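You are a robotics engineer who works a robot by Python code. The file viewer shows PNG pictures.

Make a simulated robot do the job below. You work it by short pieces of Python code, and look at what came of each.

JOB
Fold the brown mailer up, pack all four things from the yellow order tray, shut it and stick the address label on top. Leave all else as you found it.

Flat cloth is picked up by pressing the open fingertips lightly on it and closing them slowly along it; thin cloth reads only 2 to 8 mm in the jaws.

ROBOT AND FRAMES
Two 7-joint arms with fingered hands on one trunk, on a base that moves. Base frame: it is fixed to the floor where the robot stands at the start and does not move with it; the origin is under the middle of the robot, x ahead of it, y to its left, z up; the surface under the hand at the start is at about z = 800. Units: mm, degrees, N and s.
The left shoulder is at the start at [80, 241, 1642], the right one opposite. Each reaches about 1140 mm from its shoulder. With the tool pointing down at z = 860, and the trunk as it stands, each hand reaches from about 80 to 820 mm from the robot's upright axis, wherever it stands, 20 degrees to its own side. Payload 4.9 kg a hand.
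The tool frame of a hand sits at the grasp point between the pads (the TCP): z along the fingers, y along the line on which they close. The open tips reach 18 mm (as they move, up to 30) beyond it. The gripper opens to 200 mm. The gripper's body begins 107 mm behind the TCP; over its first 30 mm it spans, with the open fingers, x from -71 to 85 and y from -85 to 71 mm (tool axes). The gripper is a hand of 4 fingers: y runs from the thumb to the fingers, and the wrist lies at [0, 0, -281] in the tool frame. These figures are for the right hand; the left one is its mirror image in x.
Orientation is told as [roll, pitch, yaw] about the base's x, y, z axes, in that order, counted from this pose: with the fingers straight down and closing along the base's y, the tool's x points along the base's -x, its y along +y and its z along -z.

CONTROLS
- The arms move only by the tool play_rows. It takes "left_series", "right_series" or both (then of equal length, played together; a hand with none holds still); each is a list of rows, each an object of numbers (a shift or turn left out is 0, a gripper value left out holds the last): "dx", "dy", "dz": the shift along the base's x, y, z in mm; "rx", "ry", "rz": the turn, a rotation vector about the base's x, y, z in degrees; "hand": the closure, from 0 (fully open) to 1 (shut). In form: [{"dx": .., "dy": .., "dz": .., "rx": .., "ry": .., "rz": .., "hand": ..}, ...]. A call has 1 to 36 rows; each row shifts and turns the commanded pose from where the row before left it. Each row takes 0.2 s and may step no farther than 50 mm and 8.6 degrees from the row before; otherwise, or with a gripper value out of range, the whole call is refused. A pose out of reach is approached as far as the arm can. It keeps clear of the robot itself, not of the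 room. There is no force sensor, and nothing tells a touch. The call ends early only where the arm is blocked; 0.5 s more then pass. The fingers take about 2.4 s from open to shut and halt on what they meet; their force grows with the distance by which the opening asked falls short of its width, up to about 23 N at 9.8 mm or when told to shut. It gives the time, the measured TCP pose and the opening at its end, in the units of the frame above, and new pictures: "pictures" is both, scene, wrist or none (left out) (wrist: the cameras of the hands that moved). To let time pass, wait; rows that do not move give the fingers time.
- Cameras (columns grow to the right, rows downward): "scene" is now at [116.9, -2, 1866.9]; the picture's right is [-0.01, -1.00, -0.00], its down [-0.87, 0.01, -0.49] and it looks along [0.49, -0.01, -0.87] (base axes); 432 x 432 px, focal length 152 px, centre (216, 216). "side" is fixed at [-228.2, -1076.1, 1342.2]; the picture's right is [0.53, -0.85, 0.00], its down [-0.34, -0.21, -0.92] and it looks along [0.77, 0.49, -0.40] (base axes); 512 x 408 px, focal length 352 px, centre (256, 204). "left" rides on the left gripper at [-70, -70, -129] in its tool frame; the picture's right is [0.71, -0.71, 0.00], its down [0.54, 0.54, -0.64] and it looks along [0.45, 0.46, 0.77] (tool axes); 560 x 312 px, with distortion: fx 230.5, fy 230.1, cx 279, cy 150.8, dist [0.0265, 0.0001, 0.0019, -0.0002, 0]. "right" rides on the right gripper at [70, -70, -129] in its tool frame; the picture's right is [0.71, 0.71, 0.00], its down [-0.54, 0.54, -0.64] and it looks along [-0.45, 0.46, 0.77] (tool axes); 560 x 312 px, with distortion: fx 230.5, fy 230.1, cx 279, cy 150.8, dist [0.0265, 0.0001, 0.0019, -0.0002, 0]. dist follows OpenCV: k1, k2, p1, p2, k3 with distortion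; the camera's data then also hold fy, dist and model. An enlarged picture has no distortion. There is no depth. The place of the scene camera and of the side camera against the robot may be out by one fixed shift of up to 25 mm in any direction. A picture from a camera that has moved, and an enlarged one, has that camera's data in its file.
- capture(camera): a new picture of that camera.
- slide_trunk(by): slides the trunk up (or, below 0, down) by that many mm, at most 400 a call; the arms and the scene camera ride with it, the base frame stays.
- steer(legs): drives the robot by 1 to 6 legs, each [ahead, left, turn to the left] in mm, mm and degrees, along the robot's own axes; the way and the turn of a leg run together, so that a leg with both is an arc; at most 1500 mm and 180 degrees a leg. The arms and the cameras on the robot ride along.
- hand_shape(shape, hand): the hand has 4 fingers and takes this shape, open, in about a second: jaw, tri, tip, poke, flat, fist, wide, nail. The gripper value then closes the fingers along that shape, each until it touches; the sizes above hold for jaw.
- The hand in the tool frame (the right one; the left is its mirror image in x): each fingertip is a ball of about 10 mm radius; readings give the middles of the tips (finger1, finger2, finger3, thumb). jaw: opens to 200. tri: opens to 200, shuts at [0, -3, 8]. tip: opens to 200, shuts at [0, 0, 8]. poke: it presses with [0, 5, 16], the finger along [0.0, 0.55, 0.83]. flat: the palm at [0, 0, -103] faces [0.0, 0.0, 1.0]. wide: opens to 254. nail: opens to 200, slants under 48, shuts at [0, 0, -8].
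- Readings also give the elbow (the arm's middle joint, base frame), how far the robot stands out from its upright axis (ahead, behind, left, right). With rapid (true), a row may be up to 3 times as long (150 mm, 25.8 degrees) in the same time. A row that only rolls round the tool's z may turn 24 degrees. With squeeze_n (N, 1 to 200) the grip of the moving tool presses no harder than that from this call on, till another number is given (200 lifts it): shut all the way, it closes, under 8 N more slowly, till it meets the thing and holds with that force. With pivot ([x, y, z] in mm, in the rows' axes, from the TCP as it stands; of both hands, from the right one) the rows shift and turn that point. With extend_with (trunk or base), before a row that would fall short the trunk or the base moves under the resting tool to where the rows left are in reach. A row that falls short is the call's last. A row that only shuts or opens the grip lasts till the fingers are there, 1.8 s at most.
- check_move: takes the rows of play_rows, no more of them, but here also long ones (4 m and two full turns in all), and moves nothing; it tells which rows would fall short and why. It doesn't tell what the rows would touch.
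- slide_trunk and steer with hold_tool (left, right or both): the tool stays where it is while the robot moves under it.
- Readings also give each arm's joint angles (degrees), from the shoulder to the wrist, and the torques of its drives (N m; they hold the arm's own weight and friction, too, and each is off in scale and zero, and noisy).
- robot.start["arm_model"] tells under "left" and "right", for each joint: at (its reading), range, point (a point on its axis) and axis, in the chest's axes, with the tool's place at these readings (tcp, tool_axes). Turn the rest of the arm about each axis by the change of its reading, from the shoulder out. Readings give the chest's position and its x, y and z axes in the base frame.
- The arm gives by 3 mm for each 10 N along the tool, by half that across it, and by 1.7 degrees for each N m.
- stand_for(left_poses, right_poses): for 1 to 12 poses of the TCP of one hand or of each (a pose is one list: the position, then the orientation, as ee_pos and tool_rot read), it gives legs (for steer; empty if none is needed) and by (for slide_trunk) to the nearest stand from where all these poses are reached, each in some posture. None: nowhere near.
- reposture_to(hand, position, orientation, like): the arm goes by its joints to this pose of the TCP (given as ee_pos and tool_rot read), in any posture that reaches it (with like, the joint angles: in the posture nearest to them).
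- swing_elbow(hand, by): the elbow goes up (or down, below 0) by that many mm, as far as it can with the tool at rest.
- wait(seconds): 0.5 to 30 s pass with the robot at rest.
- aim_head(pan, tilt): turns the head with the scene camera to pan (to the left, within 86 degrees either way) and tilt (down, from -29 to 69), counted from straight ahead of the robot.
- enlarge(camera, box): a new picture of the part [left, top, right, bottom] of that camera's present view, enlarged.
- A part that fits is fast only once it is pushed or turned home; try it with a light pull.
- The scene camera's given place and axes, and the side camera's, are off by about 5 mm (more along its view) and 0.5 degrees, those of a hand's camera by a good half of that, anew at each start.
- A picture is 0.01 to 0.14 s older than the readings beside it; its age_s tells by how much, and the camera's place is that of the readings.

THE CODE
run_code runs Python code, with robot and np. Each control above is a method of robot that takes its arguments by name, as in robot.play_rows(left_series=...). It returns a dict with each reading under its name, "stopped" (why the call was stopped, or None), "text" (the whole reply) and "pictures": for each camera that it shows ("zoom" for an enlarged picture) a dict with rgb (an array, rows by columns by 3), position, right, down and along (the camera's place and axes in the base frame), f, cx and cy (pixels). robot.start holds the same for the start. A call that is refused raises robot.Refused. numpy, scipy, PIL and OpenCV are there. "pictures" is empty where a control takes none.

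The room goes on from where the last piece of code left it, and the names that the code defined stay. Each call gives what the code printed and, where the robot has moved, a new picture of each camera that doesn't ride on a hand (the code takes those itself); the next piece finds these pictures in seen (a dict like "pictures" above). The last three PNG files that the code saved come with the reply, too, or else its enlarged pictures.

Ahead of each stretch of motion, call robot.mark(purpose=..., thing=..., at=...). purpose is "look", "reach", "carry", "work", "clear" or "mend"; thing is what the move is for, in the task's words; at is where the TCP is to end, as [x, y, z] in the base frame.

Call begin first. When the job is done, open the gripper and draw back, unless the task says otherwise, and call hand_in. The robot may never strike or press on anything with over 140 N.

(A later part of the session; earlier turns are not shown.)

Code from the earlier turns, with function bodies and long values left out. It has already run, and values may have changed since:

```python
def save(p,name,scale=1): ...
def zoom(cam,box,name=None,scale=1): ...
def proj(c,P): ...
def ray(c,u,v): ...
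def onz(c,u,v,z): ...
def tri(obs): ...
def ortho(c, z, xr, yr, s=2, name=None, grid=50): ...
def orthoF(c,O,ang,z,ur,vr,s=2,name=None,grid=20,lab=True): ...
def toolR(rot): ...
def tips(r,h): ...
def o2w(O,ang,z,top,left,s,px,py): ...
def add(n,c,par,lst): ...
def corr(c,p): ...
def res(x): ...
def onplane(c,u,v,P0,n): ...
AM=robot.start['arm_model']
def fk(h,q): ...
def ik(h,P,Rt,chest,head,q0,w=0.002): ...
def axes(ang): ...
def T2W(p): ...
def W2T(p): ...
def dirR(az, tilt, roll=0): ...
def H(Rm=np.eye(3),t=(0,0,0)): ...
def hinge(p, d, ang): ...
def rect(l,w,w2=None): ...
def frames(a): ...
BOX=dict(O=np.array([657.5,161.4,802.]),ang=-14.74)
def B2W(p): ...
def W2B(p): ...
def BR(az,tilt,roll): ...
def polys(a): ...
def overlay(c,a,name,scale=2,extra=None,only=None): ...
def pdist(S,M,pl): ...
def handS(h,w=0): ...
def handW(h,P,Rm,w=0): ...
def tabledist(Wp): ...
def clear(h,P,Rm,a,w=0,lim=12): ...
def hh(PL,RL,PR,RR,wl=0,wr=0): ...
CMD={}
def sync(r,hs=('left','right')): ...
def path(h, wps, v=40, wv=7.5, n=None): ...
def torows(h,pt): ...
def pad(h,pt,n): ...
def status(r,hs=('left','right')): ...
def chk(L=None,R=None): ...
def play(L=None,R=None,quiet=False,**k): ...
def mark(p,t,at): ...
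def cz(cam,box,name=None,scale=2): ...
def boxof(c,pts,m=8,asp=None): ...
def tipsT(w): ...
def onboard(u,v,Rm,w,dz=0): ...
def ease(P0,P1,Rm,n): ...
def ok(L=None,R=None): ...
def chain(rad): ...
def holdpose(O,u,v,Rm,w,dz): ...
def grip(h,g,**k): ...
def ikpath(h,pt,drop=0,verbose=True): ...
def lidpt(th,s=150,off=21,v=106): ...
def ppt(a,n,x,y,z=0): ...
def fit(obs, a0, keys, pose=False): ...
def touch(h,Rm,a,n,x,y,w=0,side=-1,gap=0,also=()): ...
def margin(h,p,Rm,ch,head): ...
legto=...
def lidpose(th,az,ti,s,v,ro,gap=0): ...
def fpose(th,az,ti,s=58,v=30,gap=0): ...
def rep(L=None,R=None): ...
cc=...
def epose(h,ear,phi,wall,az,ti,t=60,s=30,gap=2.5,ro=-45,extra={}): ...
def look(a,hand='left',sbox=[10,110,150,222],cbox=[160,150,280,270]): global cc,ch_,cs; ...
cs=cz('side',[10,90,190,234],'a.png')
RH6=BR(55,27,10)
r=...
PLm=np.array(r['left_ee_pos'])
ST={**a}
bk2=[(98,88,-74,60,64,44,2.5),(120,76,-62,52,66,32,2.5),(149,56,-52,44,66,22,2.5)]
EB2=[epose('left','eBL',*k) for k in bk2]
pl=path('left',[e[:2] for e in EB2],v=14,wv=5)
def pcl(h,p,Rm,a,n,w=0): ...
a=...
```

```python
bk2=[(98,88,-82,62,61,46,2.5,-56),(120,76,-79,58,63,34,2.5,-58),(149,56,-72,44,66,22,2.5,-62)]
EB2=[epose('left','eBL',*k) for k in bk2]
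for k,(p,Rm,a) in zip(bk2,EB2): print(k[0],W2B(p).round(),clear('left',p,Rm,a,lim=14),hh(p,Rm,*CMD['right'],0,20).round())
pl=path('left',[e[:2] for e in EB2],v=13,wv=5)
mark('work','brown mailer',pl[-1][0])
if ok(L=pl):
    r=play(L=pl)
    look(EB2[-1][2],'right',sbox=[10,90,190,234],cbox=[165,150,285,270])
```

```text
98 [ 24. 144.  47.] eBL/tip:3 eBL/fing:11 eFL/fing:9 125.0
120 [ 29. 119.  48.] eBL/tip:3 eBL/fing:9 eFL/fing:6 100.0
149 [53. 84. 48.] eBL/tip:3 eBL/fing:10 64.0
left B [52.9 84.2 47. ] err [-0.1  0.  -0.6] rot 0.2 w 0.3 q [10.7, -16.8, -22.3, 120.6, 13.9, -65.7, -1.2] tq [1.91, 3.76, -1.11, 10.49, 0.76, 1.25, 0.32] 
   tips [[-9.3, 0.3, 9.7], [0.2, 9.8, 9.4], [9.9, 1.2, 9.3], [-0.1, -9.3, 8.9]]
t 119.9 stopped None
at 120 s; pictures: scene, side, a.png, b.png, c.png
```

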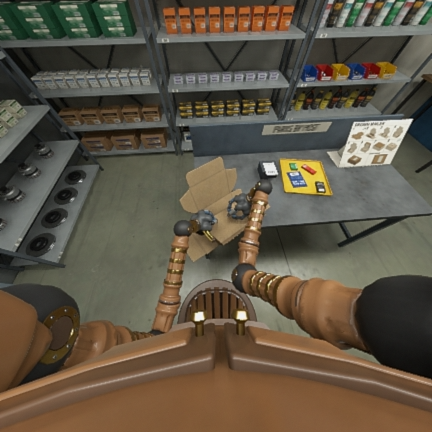

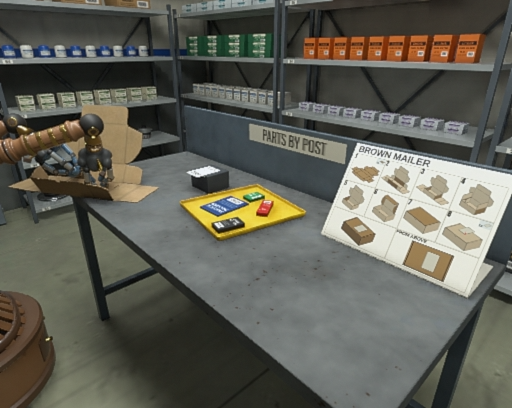

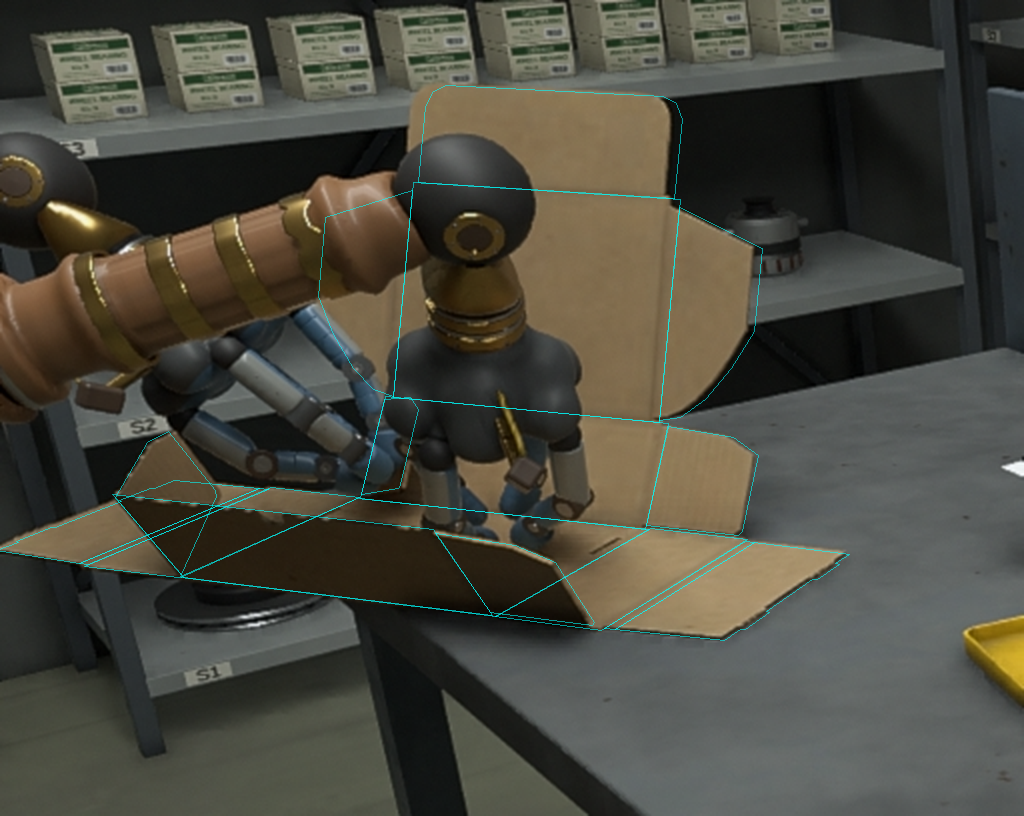

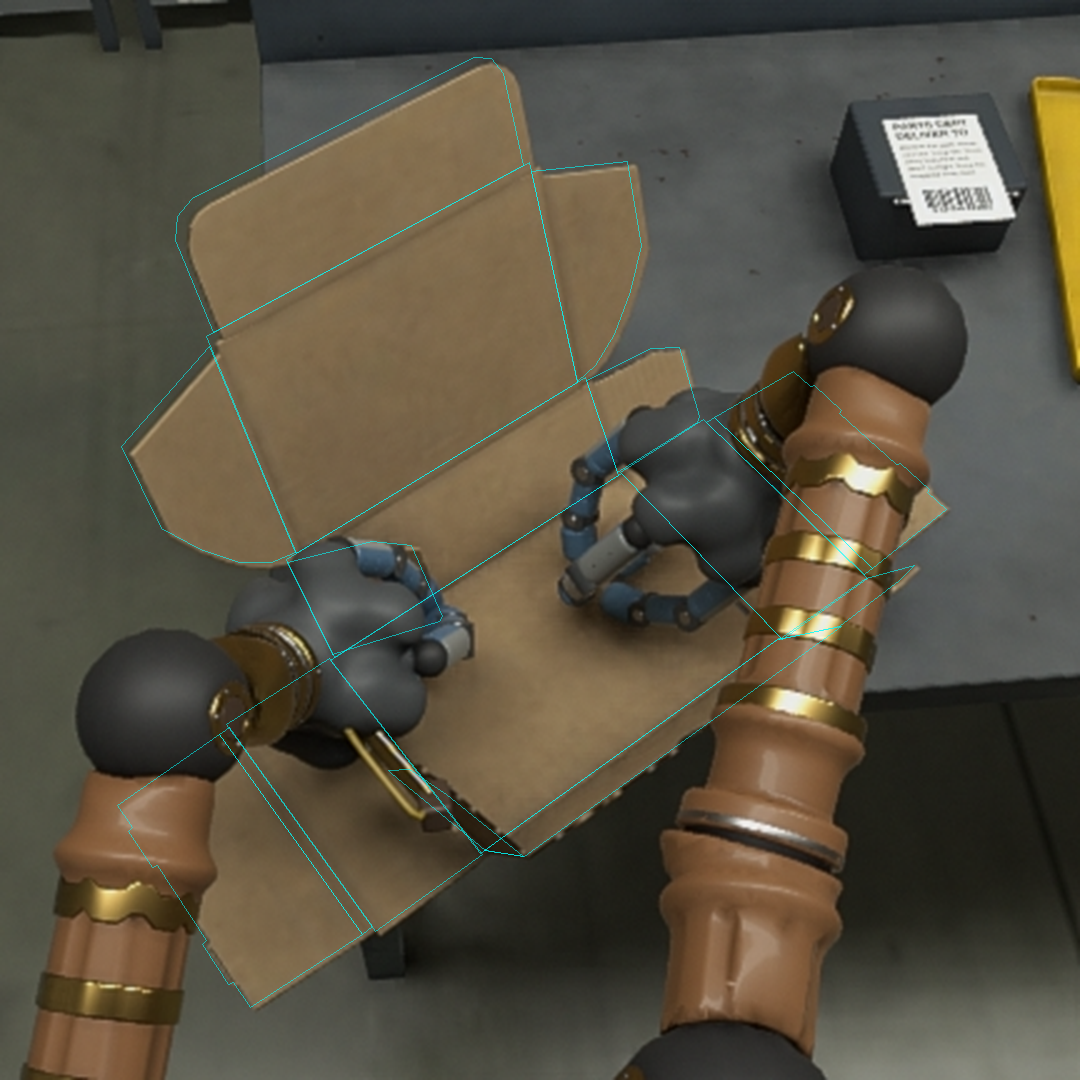

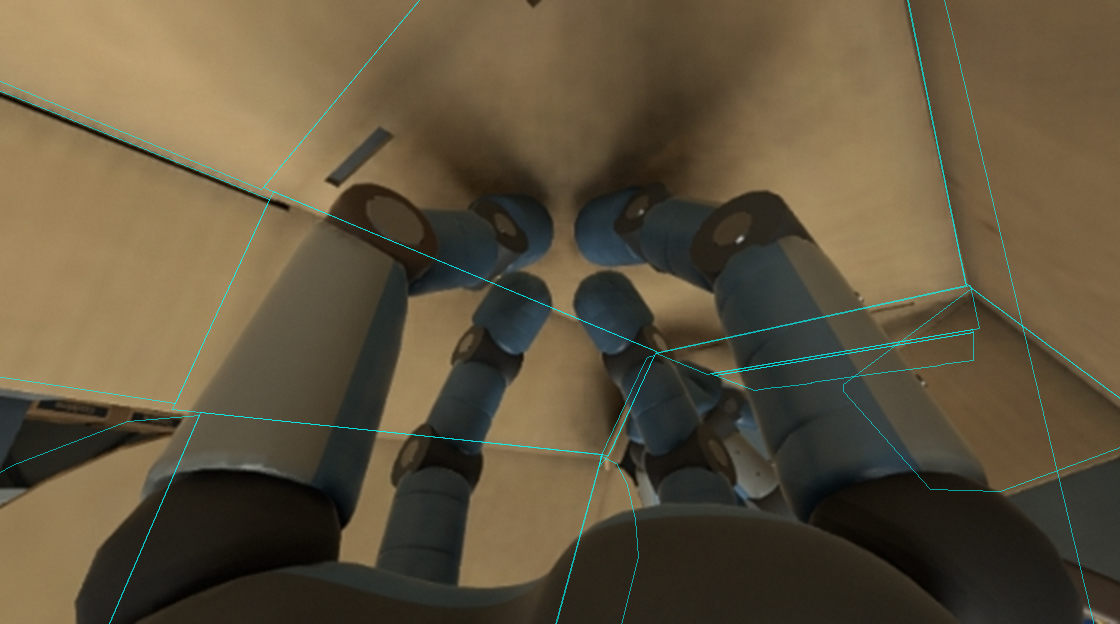

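```python
ST={**ST,'Bk':58,'eBL':76,'lid':11}
def spose(h,s_,i_,az,ti,t=56,u=-5,gap=2.5,ro=-45,extra={}):
    n='L' if h=='left' else 'R';Rm=BR(az,ti,az+ro);a={**ST,**extra,'s'+n:s_,'i'+n:i_}
    return touch(h,Rm,a,'i'+n,t,(-u if n=='L' else u),gap=gap,also=('s'+n,)),Rm,a
sk=[(0,0,-86,84,58,0,9),(25,6,-86,84),(50,8,-86,80),(72,10,-86,74),(89,12,-86,68),(89,35,-86,55),(89,55,-86,45)]
SP=[spose('left',*k) for k in sk]
for k,(p,Rm,a) in zip(sk,SP): print(k[:2],W2B(p).round(),clear('left',p,Rm,a,lim=14),hh(p,Rm,*CMD['right'],0,20).round())
pl=path('left',[(EB2[1][0]+[0,0,2],EB2[1][1],None,18),(B2W((30,165,52)),BR(-84,62,-140),None,20),(B2W((22,250,62)),BR(-86,72,-131)),(B2W((8,335,30)),BR(-86,82,-131)),(B2W((0,338,-40)),SP[0][1]),(B2W((0,315,-70)),SP[0][1]),SP[0][:2]],v=30)
for p,q,g in pl: print(W2B(p).round(),clear('left',p,q,ST,lim=10))
sv=CMD['left'];print(rep(L=pl+[e[:2] for e in SP[1:]]))
```

```text
(0, 0) [  0. 280. -64.] iL/fing:9 290.0
(25, 6) [ -5. 277.  40.] iL/tip:6 iL/fing:3 257.0
(50, 8) [ -5. 240. 103.] iL/tip:3 iL/fing:6 219.0
(72, 10) [ -5. 191. 137.] iL/tip:3 iL/fing:13 177.0
(89, 12) [ -5. 144. 149.] iL/tip:3 138.0
(89, 35) [ -5. 118. 148.] iL/tip:3 112.0
(89, 55) [ -5.  97. 140.] iL/tip:3 90.0
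[40. 97. 49.] eBL/fing:-10 eFL/fing:3
[ 31. 112.  49.] eBL/tip:2 eBL/fing:-12 eFL/fing:2
[ 28. 128.  50.] eBL/tip:-12 eBL/fing:-6 eFL/fing:9
[ 29. 147.  51.] eBL/tip:-11 eBL/fing:-13
[ 30. 169.  52.] eBL/tip:-0 eBL/fing:9
[ 28. 196.  56.] 
[ 25. 226.  60.] 
[ 21. 255.  62.] 
[ 17. 289.  56.] 
[ 13. 320.  45.] 
[  8. 335.  30.] 
[  3. 337.   6.] 
[  0. 338. -27.] 
[ -0. 332. -56.] 
[ -0. 310. -70.] 
[  0. 280. -64.] iL/fing:9
every row is in reach
at 120 s; pictures: scene, side
```

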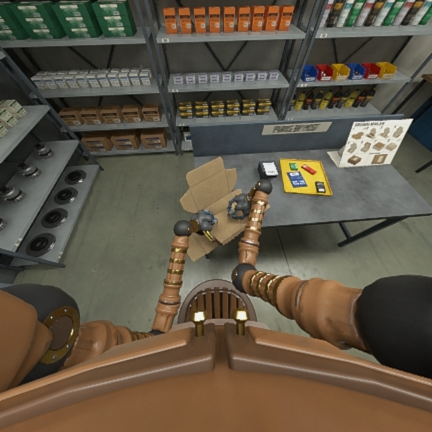

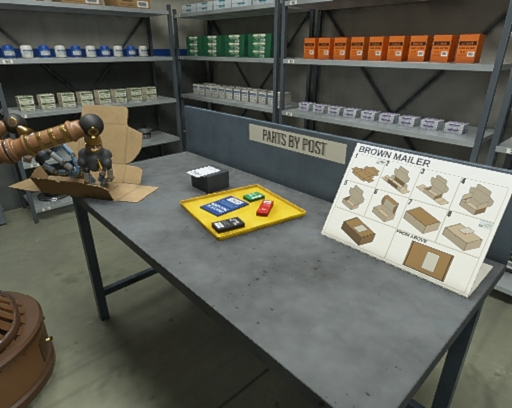

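```python
import inspect
print(BOX, ST)
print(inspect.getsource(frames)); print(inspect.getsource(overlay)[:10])
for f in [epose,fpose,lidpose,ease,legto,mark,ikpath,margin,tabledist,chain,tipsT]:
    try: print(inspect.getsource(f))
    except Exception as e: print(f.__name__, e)
look({**ST,'eBL':146},'left',[10,90,190,234],[165,150,285,270])
```

```text
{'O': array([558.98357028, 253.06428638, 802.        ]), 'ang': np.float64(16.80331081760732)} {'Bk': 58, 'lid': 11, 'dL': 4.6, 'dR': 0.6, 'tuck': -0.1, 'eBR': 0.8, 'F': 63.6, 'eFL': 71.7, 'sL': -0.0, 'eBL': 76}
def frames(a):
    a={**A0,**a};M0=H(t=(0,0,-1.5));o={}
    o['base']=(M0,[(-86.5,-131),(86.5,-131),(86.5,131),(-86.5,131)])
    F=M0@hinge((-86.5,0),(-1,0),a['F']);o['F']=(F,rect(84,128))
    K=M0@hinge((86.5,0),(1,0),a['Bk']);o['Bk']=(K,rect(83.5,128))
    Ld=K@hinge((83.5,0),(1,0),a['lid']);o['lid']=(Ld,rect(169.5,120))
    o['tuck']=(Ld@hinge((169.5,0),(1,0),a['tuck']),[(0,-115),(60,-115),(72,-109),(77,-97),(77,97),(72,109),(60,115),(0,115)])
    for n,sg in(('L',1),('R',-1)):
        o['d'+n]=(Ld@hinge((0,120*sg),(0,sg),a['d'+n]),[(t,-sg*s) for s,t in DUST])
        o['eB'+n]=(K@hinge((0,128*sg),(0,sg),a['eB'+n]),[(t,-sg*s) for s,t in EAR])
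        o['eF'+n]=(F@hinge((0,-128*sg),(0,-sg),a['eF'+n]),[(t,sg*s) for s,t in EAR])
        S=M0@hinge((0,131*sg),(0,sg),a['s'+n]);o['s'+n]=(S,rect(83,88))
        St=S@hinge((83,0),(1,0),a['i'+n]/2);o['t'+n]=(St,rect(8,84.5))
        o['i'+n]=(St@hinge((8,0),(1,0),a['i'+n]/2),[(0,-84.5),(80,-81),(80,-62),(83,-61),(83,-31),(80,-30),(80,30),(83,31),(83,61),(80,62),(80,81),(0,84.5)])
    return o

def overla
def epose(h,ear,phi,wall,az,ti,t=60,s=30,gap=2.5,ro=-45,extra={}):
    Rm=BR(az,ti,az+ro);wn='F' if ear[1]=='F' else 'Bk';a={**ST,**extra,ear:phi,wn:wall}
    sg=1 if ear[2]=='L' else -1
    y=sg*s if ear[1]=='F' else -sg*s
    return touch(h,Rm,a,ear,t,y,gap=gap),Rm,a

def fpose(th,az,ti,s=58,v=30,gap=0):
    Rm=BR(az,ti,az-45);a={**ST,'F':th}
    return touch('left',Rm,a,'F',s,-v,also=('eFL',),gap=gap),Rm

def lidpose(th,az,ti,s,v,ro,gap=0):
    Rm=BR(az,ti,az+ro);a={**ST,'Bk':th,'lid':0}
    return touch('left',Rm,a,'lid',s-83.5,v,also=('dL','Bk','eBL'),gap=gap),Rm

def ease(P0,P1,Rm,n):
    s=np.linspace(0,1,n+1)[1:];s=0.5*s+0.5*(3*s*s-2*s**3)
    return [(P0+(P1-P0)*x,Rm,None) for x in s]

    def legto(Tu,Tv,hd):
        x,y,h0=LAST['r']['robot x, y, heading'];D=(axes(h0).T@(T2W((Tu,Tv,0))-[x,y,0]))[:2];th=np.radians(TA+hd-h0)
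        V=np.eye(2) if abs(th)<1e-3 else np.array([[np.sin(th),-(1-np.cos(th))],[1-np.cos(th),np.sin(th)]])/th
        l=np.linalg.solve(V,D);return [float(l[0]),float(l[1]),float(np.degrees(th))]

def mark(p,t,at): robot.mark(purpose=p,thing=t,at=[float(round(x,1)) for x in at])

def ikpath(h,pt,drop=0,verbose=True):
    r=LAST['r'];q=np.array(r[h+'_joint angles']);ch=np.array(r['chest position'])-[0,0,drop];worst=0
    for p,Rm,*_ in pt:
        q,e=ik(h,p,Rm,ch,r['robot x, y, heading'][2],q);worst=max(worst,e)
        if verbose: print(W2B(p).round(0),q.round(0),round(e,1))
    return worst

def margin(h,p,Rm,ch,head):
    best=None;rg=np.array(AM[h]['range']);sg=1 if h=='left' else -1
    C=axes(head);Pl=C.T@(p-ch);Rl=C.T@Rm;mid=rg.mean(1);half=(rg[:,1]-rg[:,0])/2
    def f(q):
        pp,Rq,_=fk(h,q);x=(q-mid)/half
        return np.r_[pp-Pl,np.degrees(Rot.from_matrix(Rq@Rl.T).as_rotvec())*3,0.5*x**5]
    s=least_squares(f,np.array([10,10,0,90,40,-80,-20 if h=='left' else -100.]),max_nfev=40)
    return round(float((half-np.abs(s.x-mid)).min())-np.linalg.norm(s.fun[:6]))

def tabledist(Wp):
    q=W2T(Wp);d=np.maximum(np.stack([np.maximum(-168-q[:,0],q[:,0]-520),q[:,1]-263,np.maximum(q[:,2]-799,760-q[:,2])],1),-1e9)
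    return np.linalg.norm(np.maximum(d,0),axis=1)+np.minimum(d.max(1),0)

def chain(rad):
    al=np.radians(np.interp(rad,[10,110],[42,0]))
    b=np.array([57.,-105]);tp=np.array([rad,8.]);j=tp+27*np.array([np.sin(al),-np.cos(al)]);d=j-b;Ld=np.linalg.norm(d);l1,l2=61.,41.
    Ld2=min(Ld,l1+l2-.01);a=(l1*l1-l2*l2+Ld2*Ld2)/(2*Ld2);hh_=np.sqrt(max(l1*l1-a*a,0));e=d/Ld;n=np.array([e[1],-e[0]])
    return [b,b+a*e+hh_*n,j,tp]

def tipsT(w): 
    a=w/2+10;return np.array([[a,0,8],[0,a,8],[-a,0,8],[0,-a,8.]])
at 120 s; pictures: a.png, b.png, c.png
```

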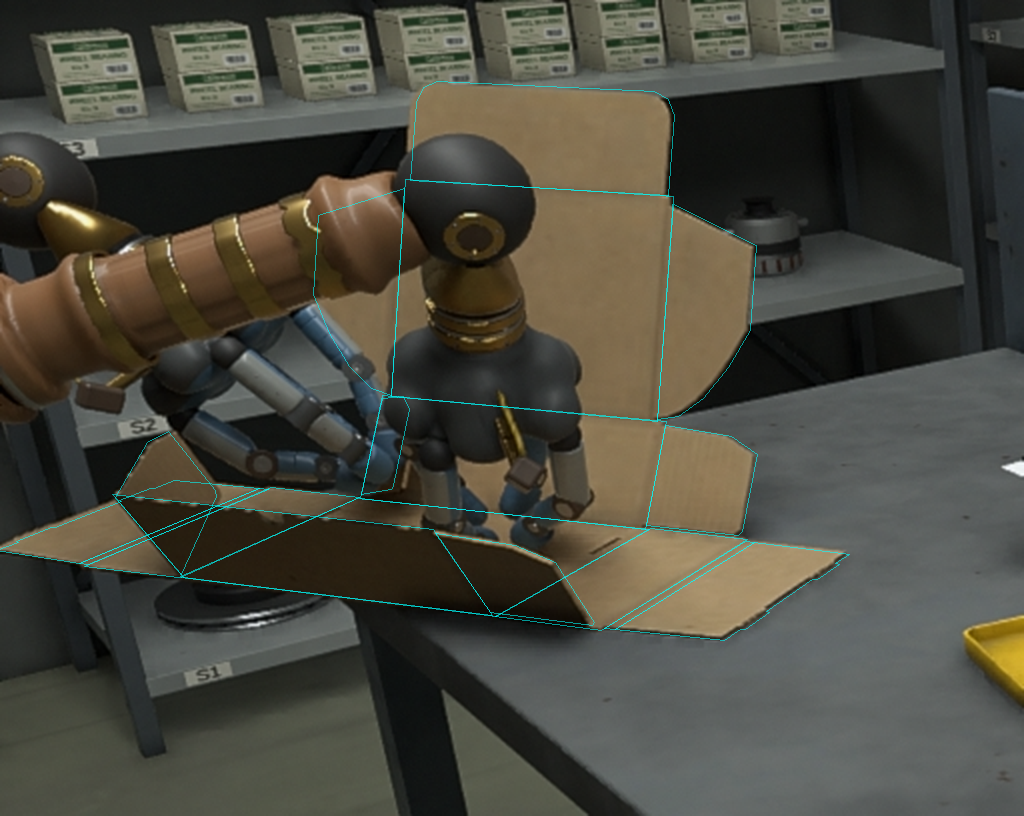

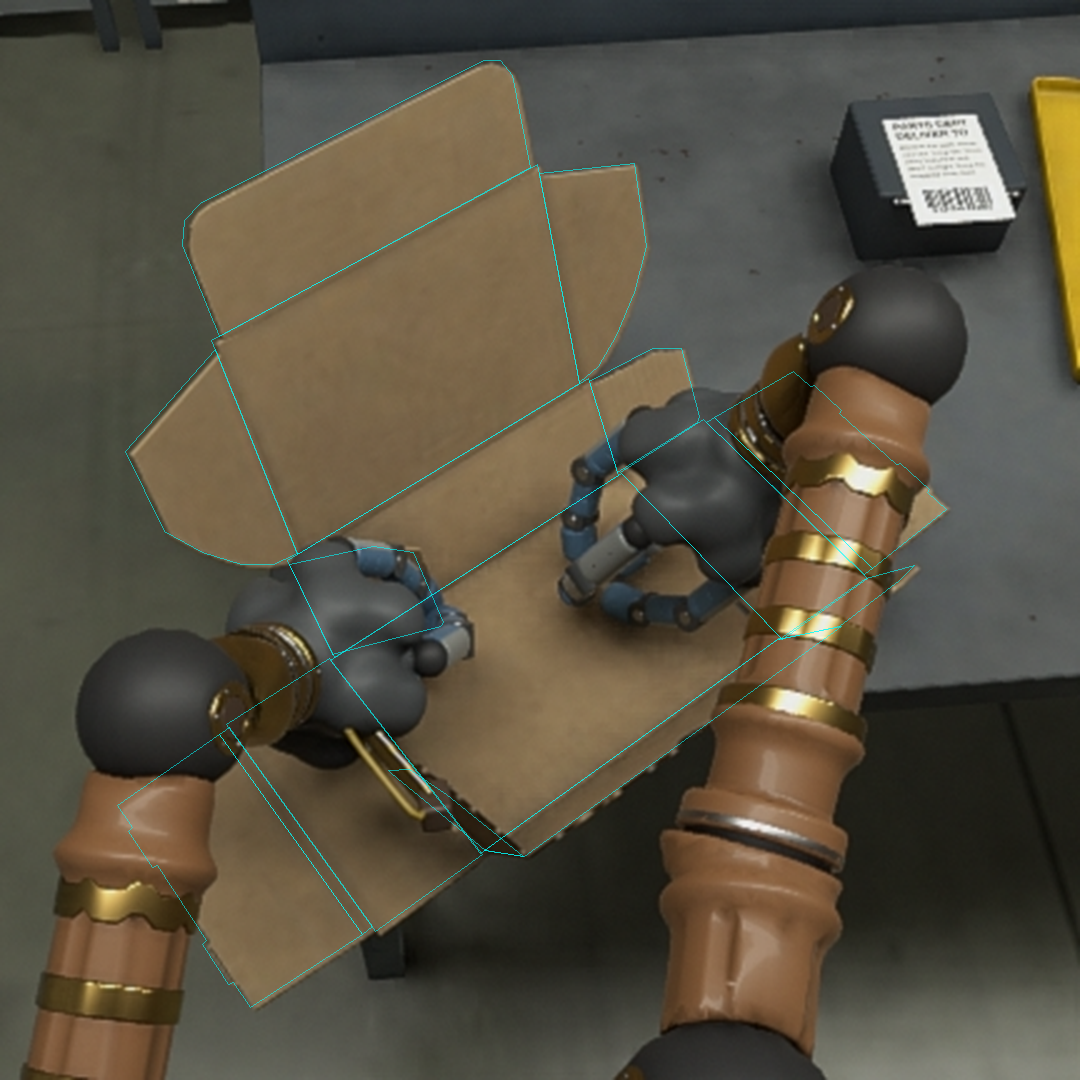

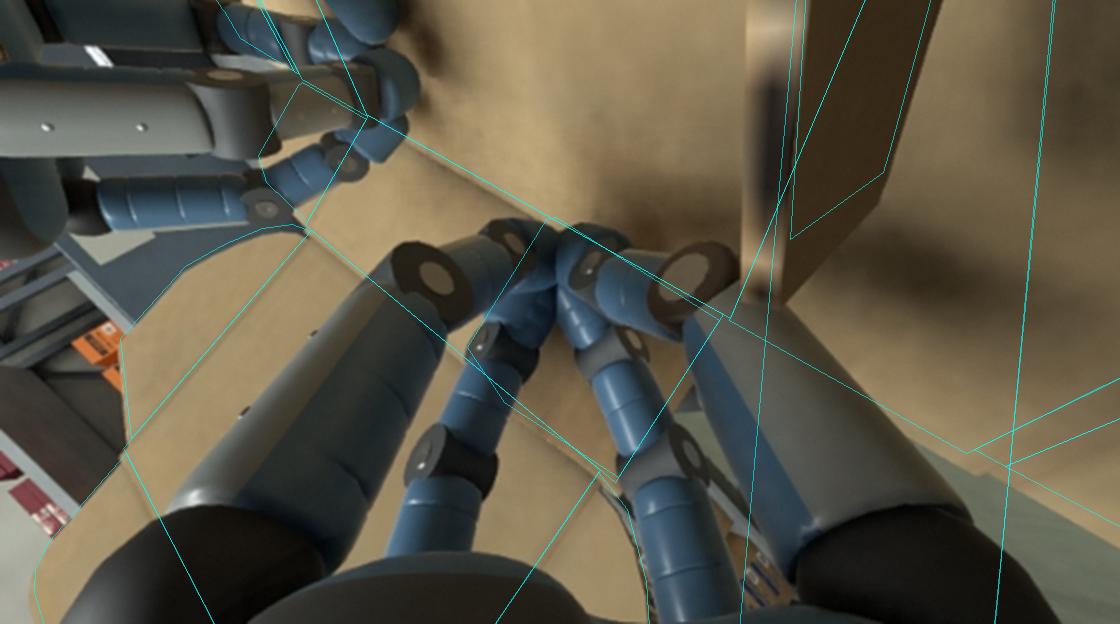

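```python
for p,Rm,hd in pl: print(W2B(p).round(0), clear('left',p,Rm,ST))
print(ok(L=pl))
mark('reach','left side wall of the mailer',pl[-1][0])
r=play(L=pl)
look(ST,'left',[0,90,190,242],[140,150,285,295])
```

```text
[40. 97. 49.] eBL/fing:-10 eFL/fing:3
[ 31. 112.  49.] eBL/tip:2 eBL/fing:-12 eFL/fing:2
[ 28. 128.  50.] eBL/tip:-12 eBL/fing:-6 eFL/fing:9
[ 29. 147.  51.] eBL/tip:-11 eBL/fing:-13
[ 30. 169.  52.] eBL/tip:-0 eBL/fing:9
[ 28. 196.  56.] 
[ 25. 226.  60.] 
[ 21. 255.  62.] 
[ 17. 289.  56.] 
[ 13. 320.  45.] 
[  8. 335.  30.] 
[  3. 337.   6.] 
[  0. 338. -27.] 
[ -0. 332. -56.] 
[ -0. 310. -70.] 
[  0. 280. -64.] iL/fing:9
True
left B [  0.7 281.5 -63.9] err [0.7 1.5 0.2] rot 0.3 w 0.3 q [11.1, -26.9, 12.7, 86.4, 98.1, -75.0, -74.5] tq [1.7, -1.71, 1.41, 8.85, 2.2, -0.34, 0.33] 
   tips [[-9.3, 0.3, 9.7], [0.2, 9.8, 9.4], [9.9, 1.2, 9.3], [-0.1, -9.3, 8.9]]
t 123.7 stopped None
at 124 s; pictures: scene, side, a.png, b.png, c.png
```

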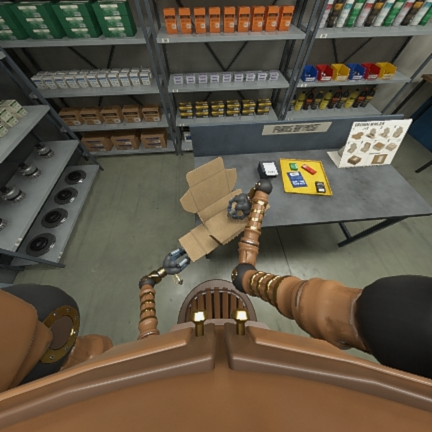

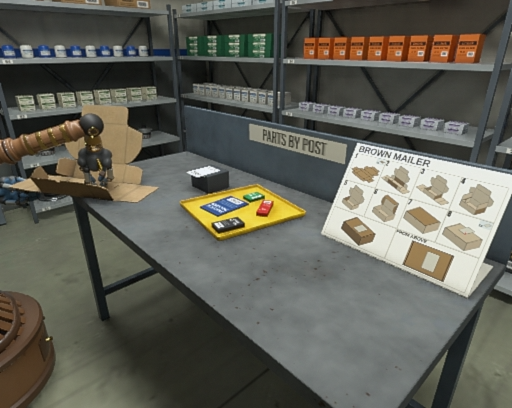

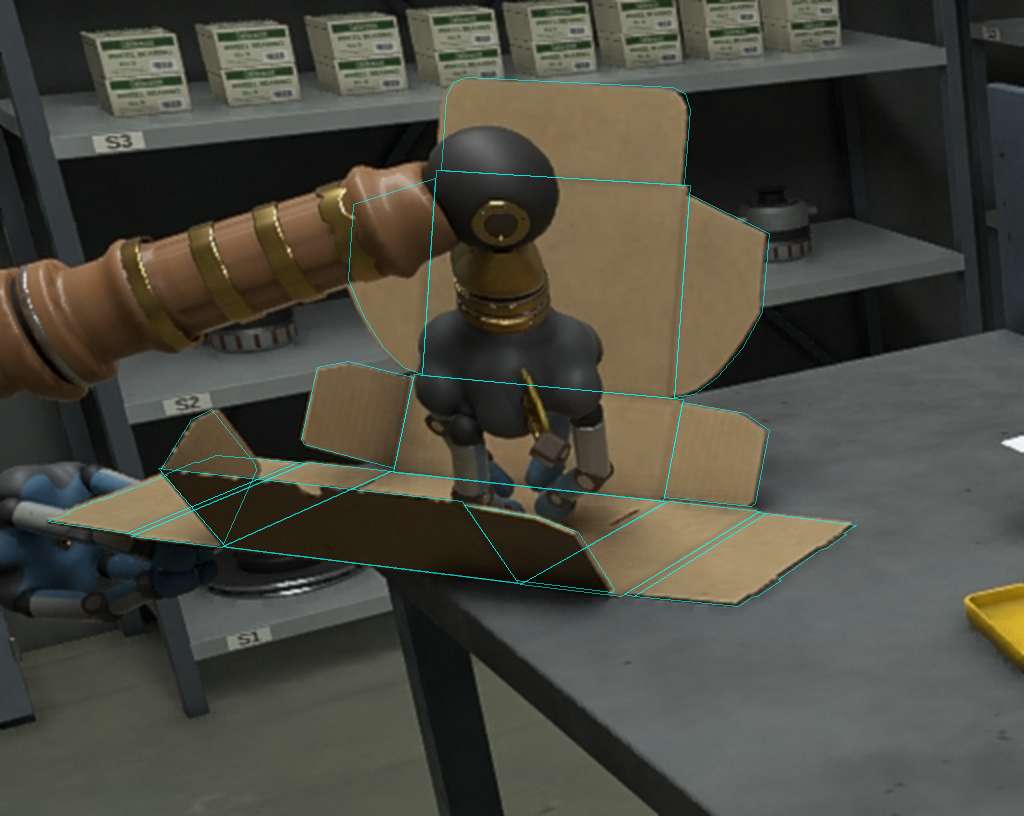

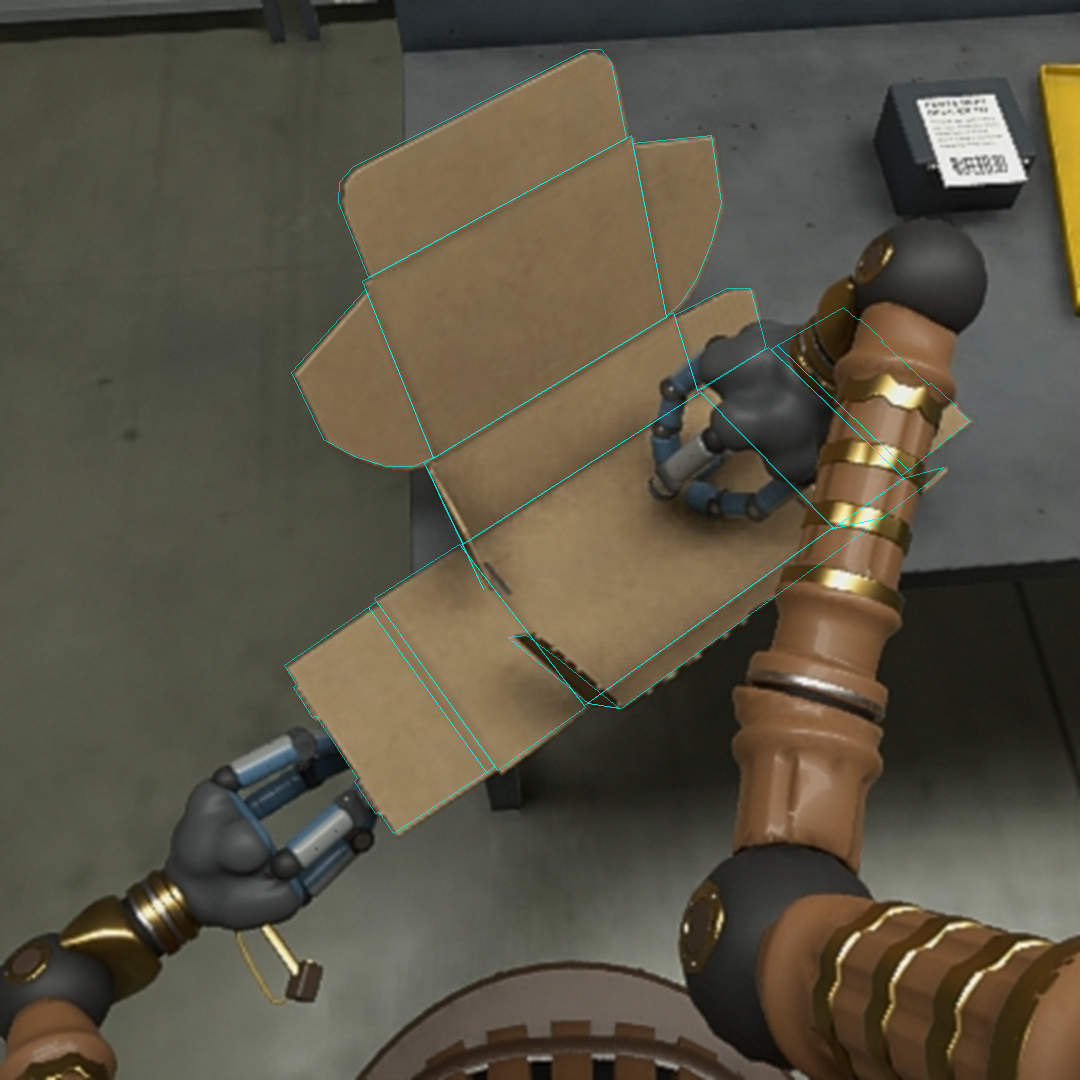

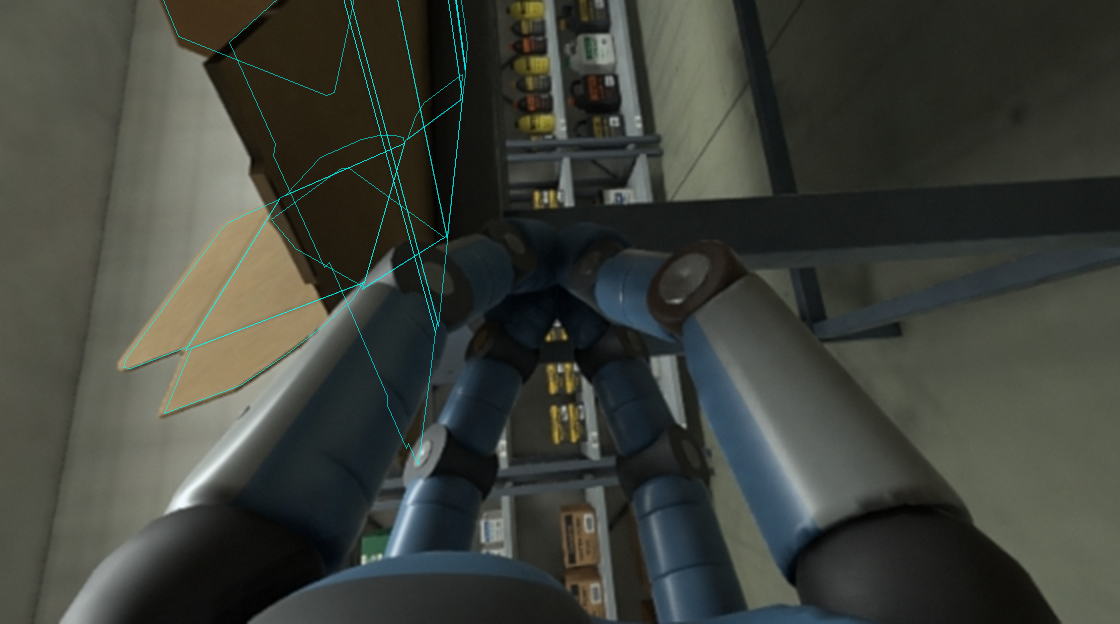

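```python
for e in SP: print(W2B(e[0]).round(0), {k:e[2][k] for k in('sL','iL')}, clear('left',e[0],e[1],e[2],lim=8), round(hh(e[0],e[1],*CMD['right'],0,20)))
p1=path('left',[e[:2] for e in SP[1:5]],v=20)
print(len(p1),ok(L=p1))
mark('work','left side wall of the mailer',p1[-1][0])
r=play(L=p1)
look({**SP[4][2],'eFL':90,'eBL':90},'left',[10,90,190,234],[165,150,285,270])
```

```text
[  0. 280. -64.] {'sL': 0, 'iL': 0}  290
[ -5. 277.  40.] {'sL': 25, 'iL': 6} iL/tip:6 iL/fing:3 257
[ -5. 240. 103.] {'sL': 50, 'iL': 8} iL/tip:3 iL/fing:6 219
[ -5. 191. 137.] {'sL': 72, 'iL': 10} iL/tip:3 177
[ -5. 144. 149.] {'sL': 89, 'iL': 12} iL/tip:3 138
[ -5. 118. 148.] {'sL': 89, 'iL': 35} iL/tip:3 112
[ -5.  97. 140.] {'sL': 89, 'iL': 55} iL/tip:3 90
15 True
STOPPED t: 125.2
left_ee_pos: [476.7, 518.9, 812.2]
left_tool_rot: [81.2, -44.4, -152.8]
left_gripper_width: 0.3
left_shape: jaw
left_fingertips: [[-9.3, 0.3, 9.7], [0.2, 9.8, 9.4], [9.9, 1.2, 9.3], [-0.1, -9.3, 8.9]]
left_joint angles: [11.4, -32.3, 12.0, 101.2, 96.2, -73.2, -64.7]
left_joint torques: [1.23, -2.21, 1.95, 9.63, 2.73, -0.25, 0.35]
left_elbow: [4.8, 740.1, 1024.3]
right_ee_pos: [595.9, 207.8, 829.3]
right_tool_rot: [19.6, -18.4, 16.6]
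right_gripper_width: 20.1
right_shape: jaw
right_fingertips: [[18.8, -0.1, 8.0], [-0.1, 19.8, 8.0], [-19.3, -0.2, 9.2], [0.9, -20.8, 9.0]]
right_joint ang
left B [ -1.9 278.3  10.2] err [   3.1  133.9 -138.8] rot 15.7 w 0.3 q [11.4, -32.3, 12.0, 101.2, 96.2, -73.2, -64.7] tq [1.23, -2.21, 1.95, 9.63, 2.73, -0.25, 0.35] 
   tips [[-9.3, 0.3, 9.7], [0.2, 9.8, 9.4], [9.9, 1.2, 9.3], [-0.1, -9.3, 8.9]]
t 125.2 stopped stopped in row 6 (left hand): the arm was blocked; the commanded pose is now the measured one
at 125 s; pictures: scene, side, a.png, b.png, c.png
```

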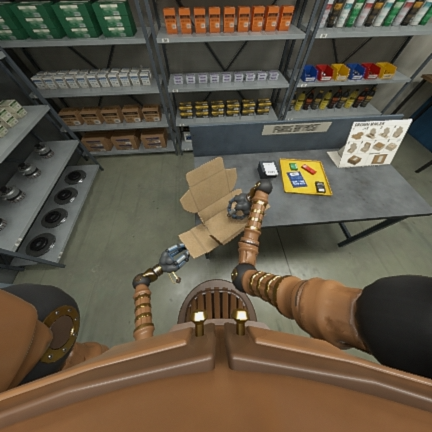

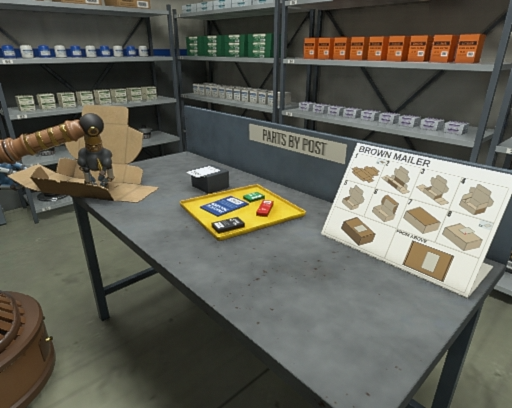

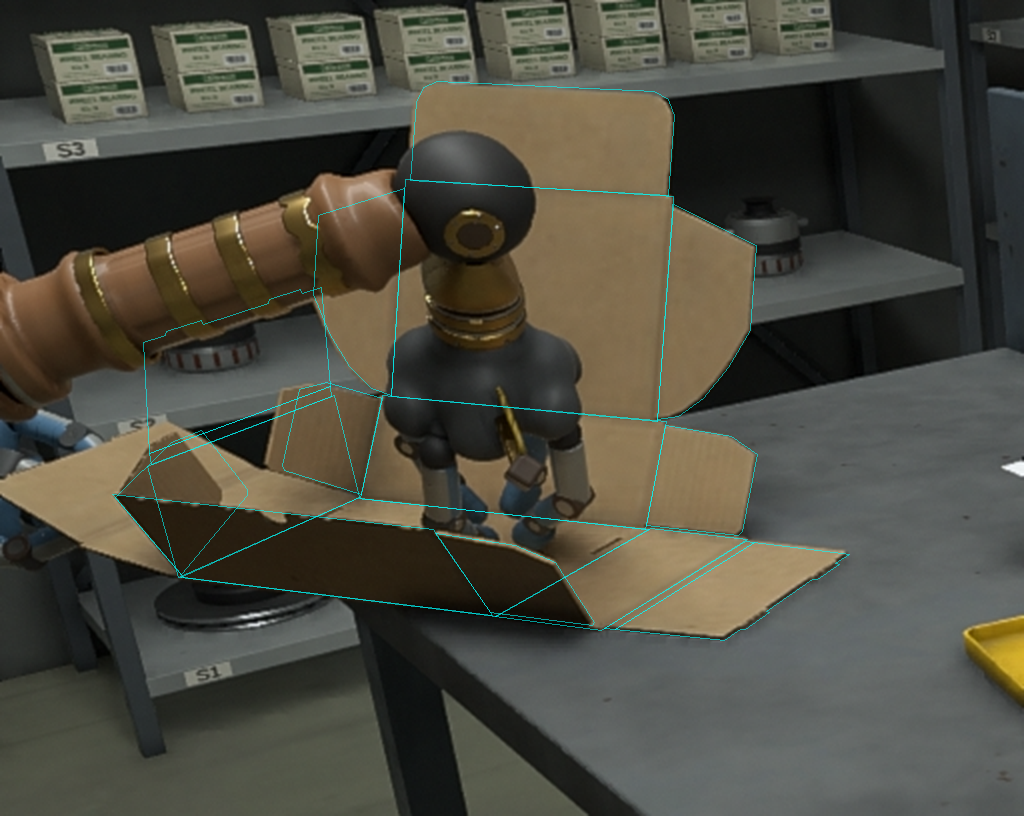

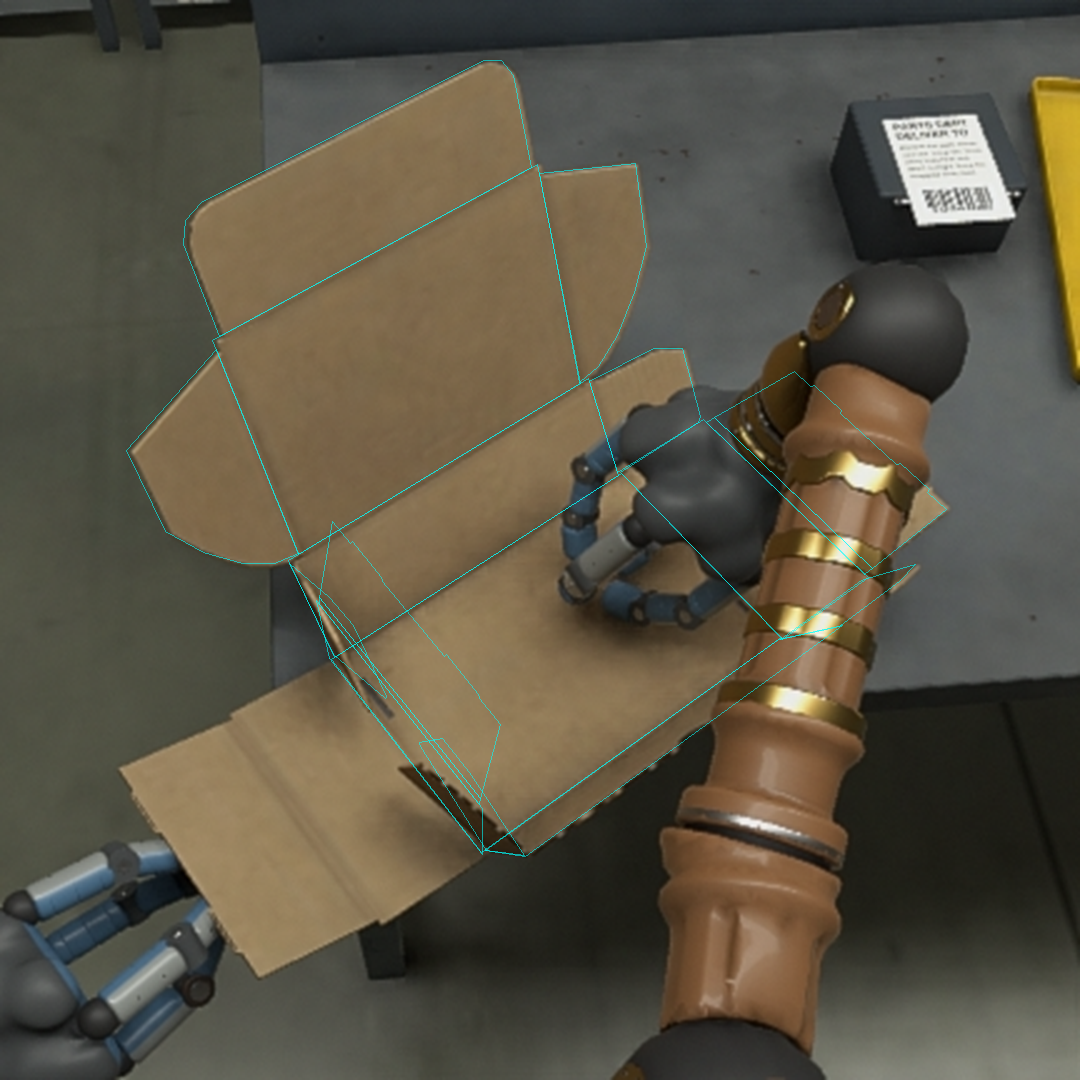

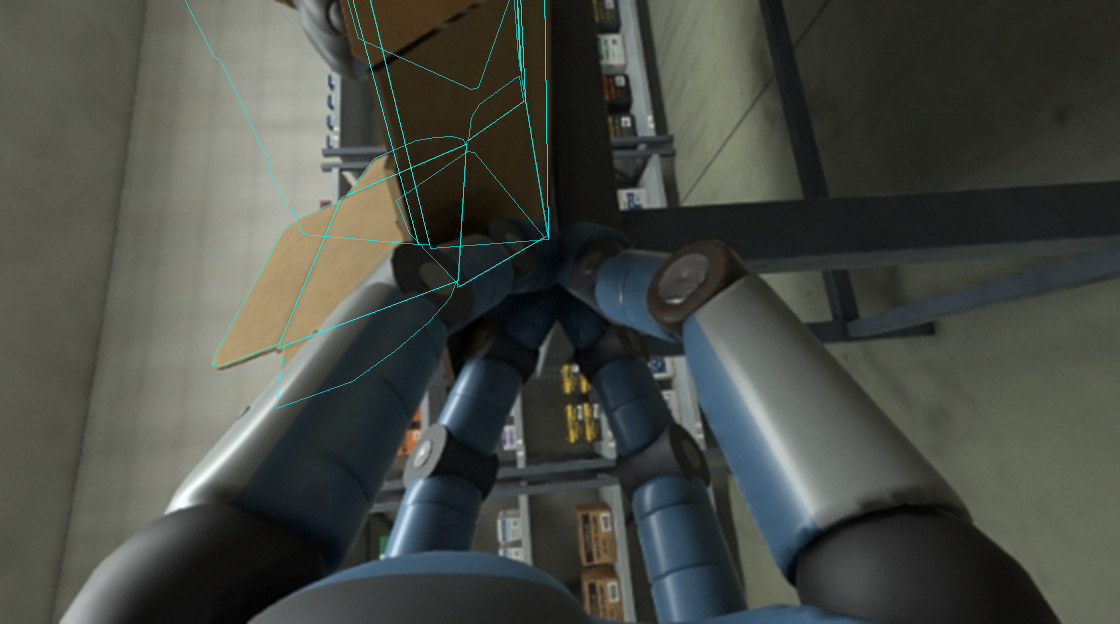

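```python
print(r['text'])
for p,Rm,hd in p1[:8]: print(W2B(p).round(1))
print(AM['left'])
print(robot.start['text'][:2500])
```

```text
t: 125.2
left_ee_pos: [476.7, 518.9, 812.2]
left_tool_rot: [81.2, -44.4, -152.8]
left_gripper_width: 0.3
left_shape: jaw
left_fingertips: [[-9.3, 0.3, 9.7], [0.2, 9.8, 9.4], [9.9, 1.2, 9.3], [-0.1, -9.3, 8.9]]
left_joint angles: [11.4, -32.3, 12.0, 101.2, 96.2, -73.2, -64.7]
left_joint torques: [1.23, -2.21, 1.95, 9.63, 2.73, -0.25, 0.35]
left_elbow: [4.8, 740.1, 1024.3]
right_ee_pos: [595.9, 207.8, 829.3]
right_tool_rot: [19.6, -18.4, 16.6]
right_gripper_width: 20.1
right_shape: jaw
right_fingertips: [[18.8, -0.1, 8.0], [-0.1, 19.8, 8.0], [-19.3, -0.2, 9.2], [0.9, -20.8, 9.0]]
right_joint angles: [-59.9, 21.3, 74.6, 100.0, 6.3, -109.0, -139.7]
right_joint torques: [-1.33, 13.77, -7.46, 9.94, 0.94, 0.34, -0.08]
right_elbow: [206.9, 334.7, 1011.6]
left joints allow a turn about the tool's z of: [0.0, -240.0]
trunk travel left (down, up): [-443.0, 397.0]
robot x, y, heading: [57.3, 507.1, -18.8]
stands out: [674.0, 300.0, 425.0, 347.0]
chest position: [56.5, 503.6, 1425.0]
chest axes: [[0.9474, -0.3201, -0.0015], [0.3201, 0.9474, -0.0006], [0.0016, 0.0001, 1.0]]
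head pan, tilt: [-0.7, 60.2]
stopped in row 6 (left hand): the arm was blocked; the commanded pose is now the measured one
[ -1.7 280.4 -43.8]
[ -3.  280.3 -24.2]
[ -3.8 279.7  -5.1]
[ -4.3 278.9  13.4]
[ -4.8 277.7  31.5]
[ -5.2 275.3  49.1]
[ -5.2 267.8  66.7]
[ -5.1 256.5  83.4]
{'at': [-4.29, 3.14, 1.98, 110.62, -0.13, -113.62, 92.27], 'range': [[-107.0, 107.0], [-66.0, 124.0], [-147.0, 147.0], [2.0, 147.0], [-164.0, 164.0], [-115.0, 115.0], [-172.0, 172.0]], 'point': [[74.0, 241.9, 110.6], [74.4, 241.8, 0.3], [82.2, 241.2, -133.7], [141.7, 238.1, -443.8], [279.1, 232.6, -428.0], [535.4, 222.4, -314.0], [535.8, 222.4, -384.0]], 'axis': [[-0.0034, 0.0005, 1.0], [-0.0748, -0.9972, 0.0003], [-0.058, 0.0046, 0.9983], [-0.0405, -0.9992, 0.0023], [-0.9132, 0.0361, -0.4059], [-0.0396, -0.9992, 0.0003], [-0.0057, 0.0005, 1.0]], 'slides': [False, False, False, False, False, False, False], 'tcp': [537.0, 222.3, -594.7], 'tool_axes': [[-1.0, 0.0, -0.0057], [0.0, 1.0, -0.0005], [0.0057, -0.0005, -1.0]]}
t: 0.0
left_ee_pos: [543.9, 219.9, 1041.8]
left_tool_rot: [0.0, 0.0, 0.0]
left_gripper_width: 200.0
left_shape: jaw
left_fingertips: [[-110.0, 0.4, 8.5], [0.2, 110.6, 8.2], [110.0, -0.8, 9.0], [-0.1, -110.0, 8.1]]
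left_joint angles: [-4.3, 3.1, 2.0, 110.6, -0.1, -113.6, 92.3]
left_joint torques: [1.36, 10.82, 0.55, 10.03, 0.01, 0.38, 0.3]
left_elbow: [147.0, 235.3, 1194.8]
right_ee_pos: [631.7, -349.0, 1046.5]
right_tool_rot: [0.0, 0.0, 0.0]
right_gripper_width: 199.7
right_shape: jaw
right_fingertips: [[109.6, 0.0, 8.2], [-0.1, 108.6, 8.2], [-109.1, 0.0, 8.4], [0.3, -109.3, 7.2]]
right_joint angles: [37.5, 17.5, -32.9, 95.6, 10.0, -110.0, -92.3]
right_joint torques: [-0.87, 21.66, -0.25, 12.39, 0.41, 0.07, -0.06]
right_elbow: [229.3, -325.8, 1226.4]
trunk travel left (down, up): [-660.0, 180.0]
robot x, y, heading: [-2.0, -3.1, 0.0]
stands out: [752.0, 300.0, 342.0, 470.0]
chest position: [5.7, -1.2, 1641.8]
chest axes: [[1.0, 0.0, -0.0034], [0.0, 1.0, 0.0005], [0.0034, -0.0005, 1.0]]
head pan, tilt: [-0.7, 60.2]
at 125 s; pictures: none, as the robot has not moved
```

```python
P,Rm=CMD['left'];z=Rm[:,2]
for s in(10,-10,40,-40):
    v=z*s;print(s,robot.check_move(left_series=[{'rx':v[0],'ry':v[1],'rz':v[2]}])['text'][:300])
print(robot.check_move(left_series=[{'dz':20}]*3))
for q in([11.1,-26.9,12.7,86.4,98.1,-75,-74.5],[11.4,-32.3,12.0,101.2,96.2,-73.2,-64.7]): print(fk('left',np.array(q))[2])
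z=robot.capture(camera='right')['pictures']['right'];overlay(z,None,'a.png',2)
cz('scene',[60,240,260,400],'b.png',2)
```

```text
10 every row is in reach
left fingertips at the last pose, as now bent (base frame): [[471.0, 507.0, 817.0], [484.0, 512.0, 820.0], [487.0, 514.0, 807.0], [473.0, 510.0, 804.0]]
-10 every row is in reach
left fingertips at the last pose, as now bent (base frame): [[473.0, 508.0, 820.0], [486.0, 513.0, 817.0], [484.0, 514.0, 804.0], [471.0, 509.0, 806.0]]
40 every row is in reach
left fingertips at the last pose, as now bent (base frame): [[469.0, 507.0, 812.0], [480.0, 510.0, 821.0], [488.0, 514.0, 812.0], [478.0, 511.0, 803.0]]
-40 every row is in reach
left fingertips at the last pose, as now bent (base frame): [[478.0, 509.0, 821.0], [488.0, 514.0, 812.0], [480.0, 512.0, 802.0], [470.0, 507.0, 811.0]]
{'stopped': None, 'text': 'every row is in reach\nleft fingertips at the last pose, as now bent (base frame): [[472.0, 507.0, 878.0], [485.0, 512.0, 879.0], [486.0, 514.0, 865.0], [472.0, 509.0, 865.0]]', 'every row is in reach': '', 'left fingertips at the last pose, as now bent (base frame)': [[472.0, 507.0, 878.0], [485.0, 512.0, 879.0], [486.0, 514.0, 865.0], [472.0, 509.0, 865.0]], 'pictures': {}}
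[array([ 74. , 241.9, 110.6]), array([ 74.41100685, 241.80823759,   0.3000333 ]), array([  15.23123035,  230.07647606, -119.60542873]), array([ -89.11426738,  218.54611729, -417.41566685]), array([  -5.94791441,  263.70490376, -518.42404144]), array([ 214.00252856,  369.48667133, -657.06656842]), array([ 258.33001776,  315.80057423, -664.34919701])]
[array([ 74. , 241.9, 110.6]), array([ 74.41119806, 241.80842652,   0.30003386]), array([   4.49288644,  227.5947509 , -113.39517768]), array([-126.62382404,  209.61168519, -400.09517346]), array([ -28.29830891,  258.53244974, -484.34184622]), array([ 212.44054469,  365.38751535, -581.38064938]), array([ 256.77203436,  311.74367255, -588.94485147])]
at 125 s; pictures: scene, side, a.png, b.png
```

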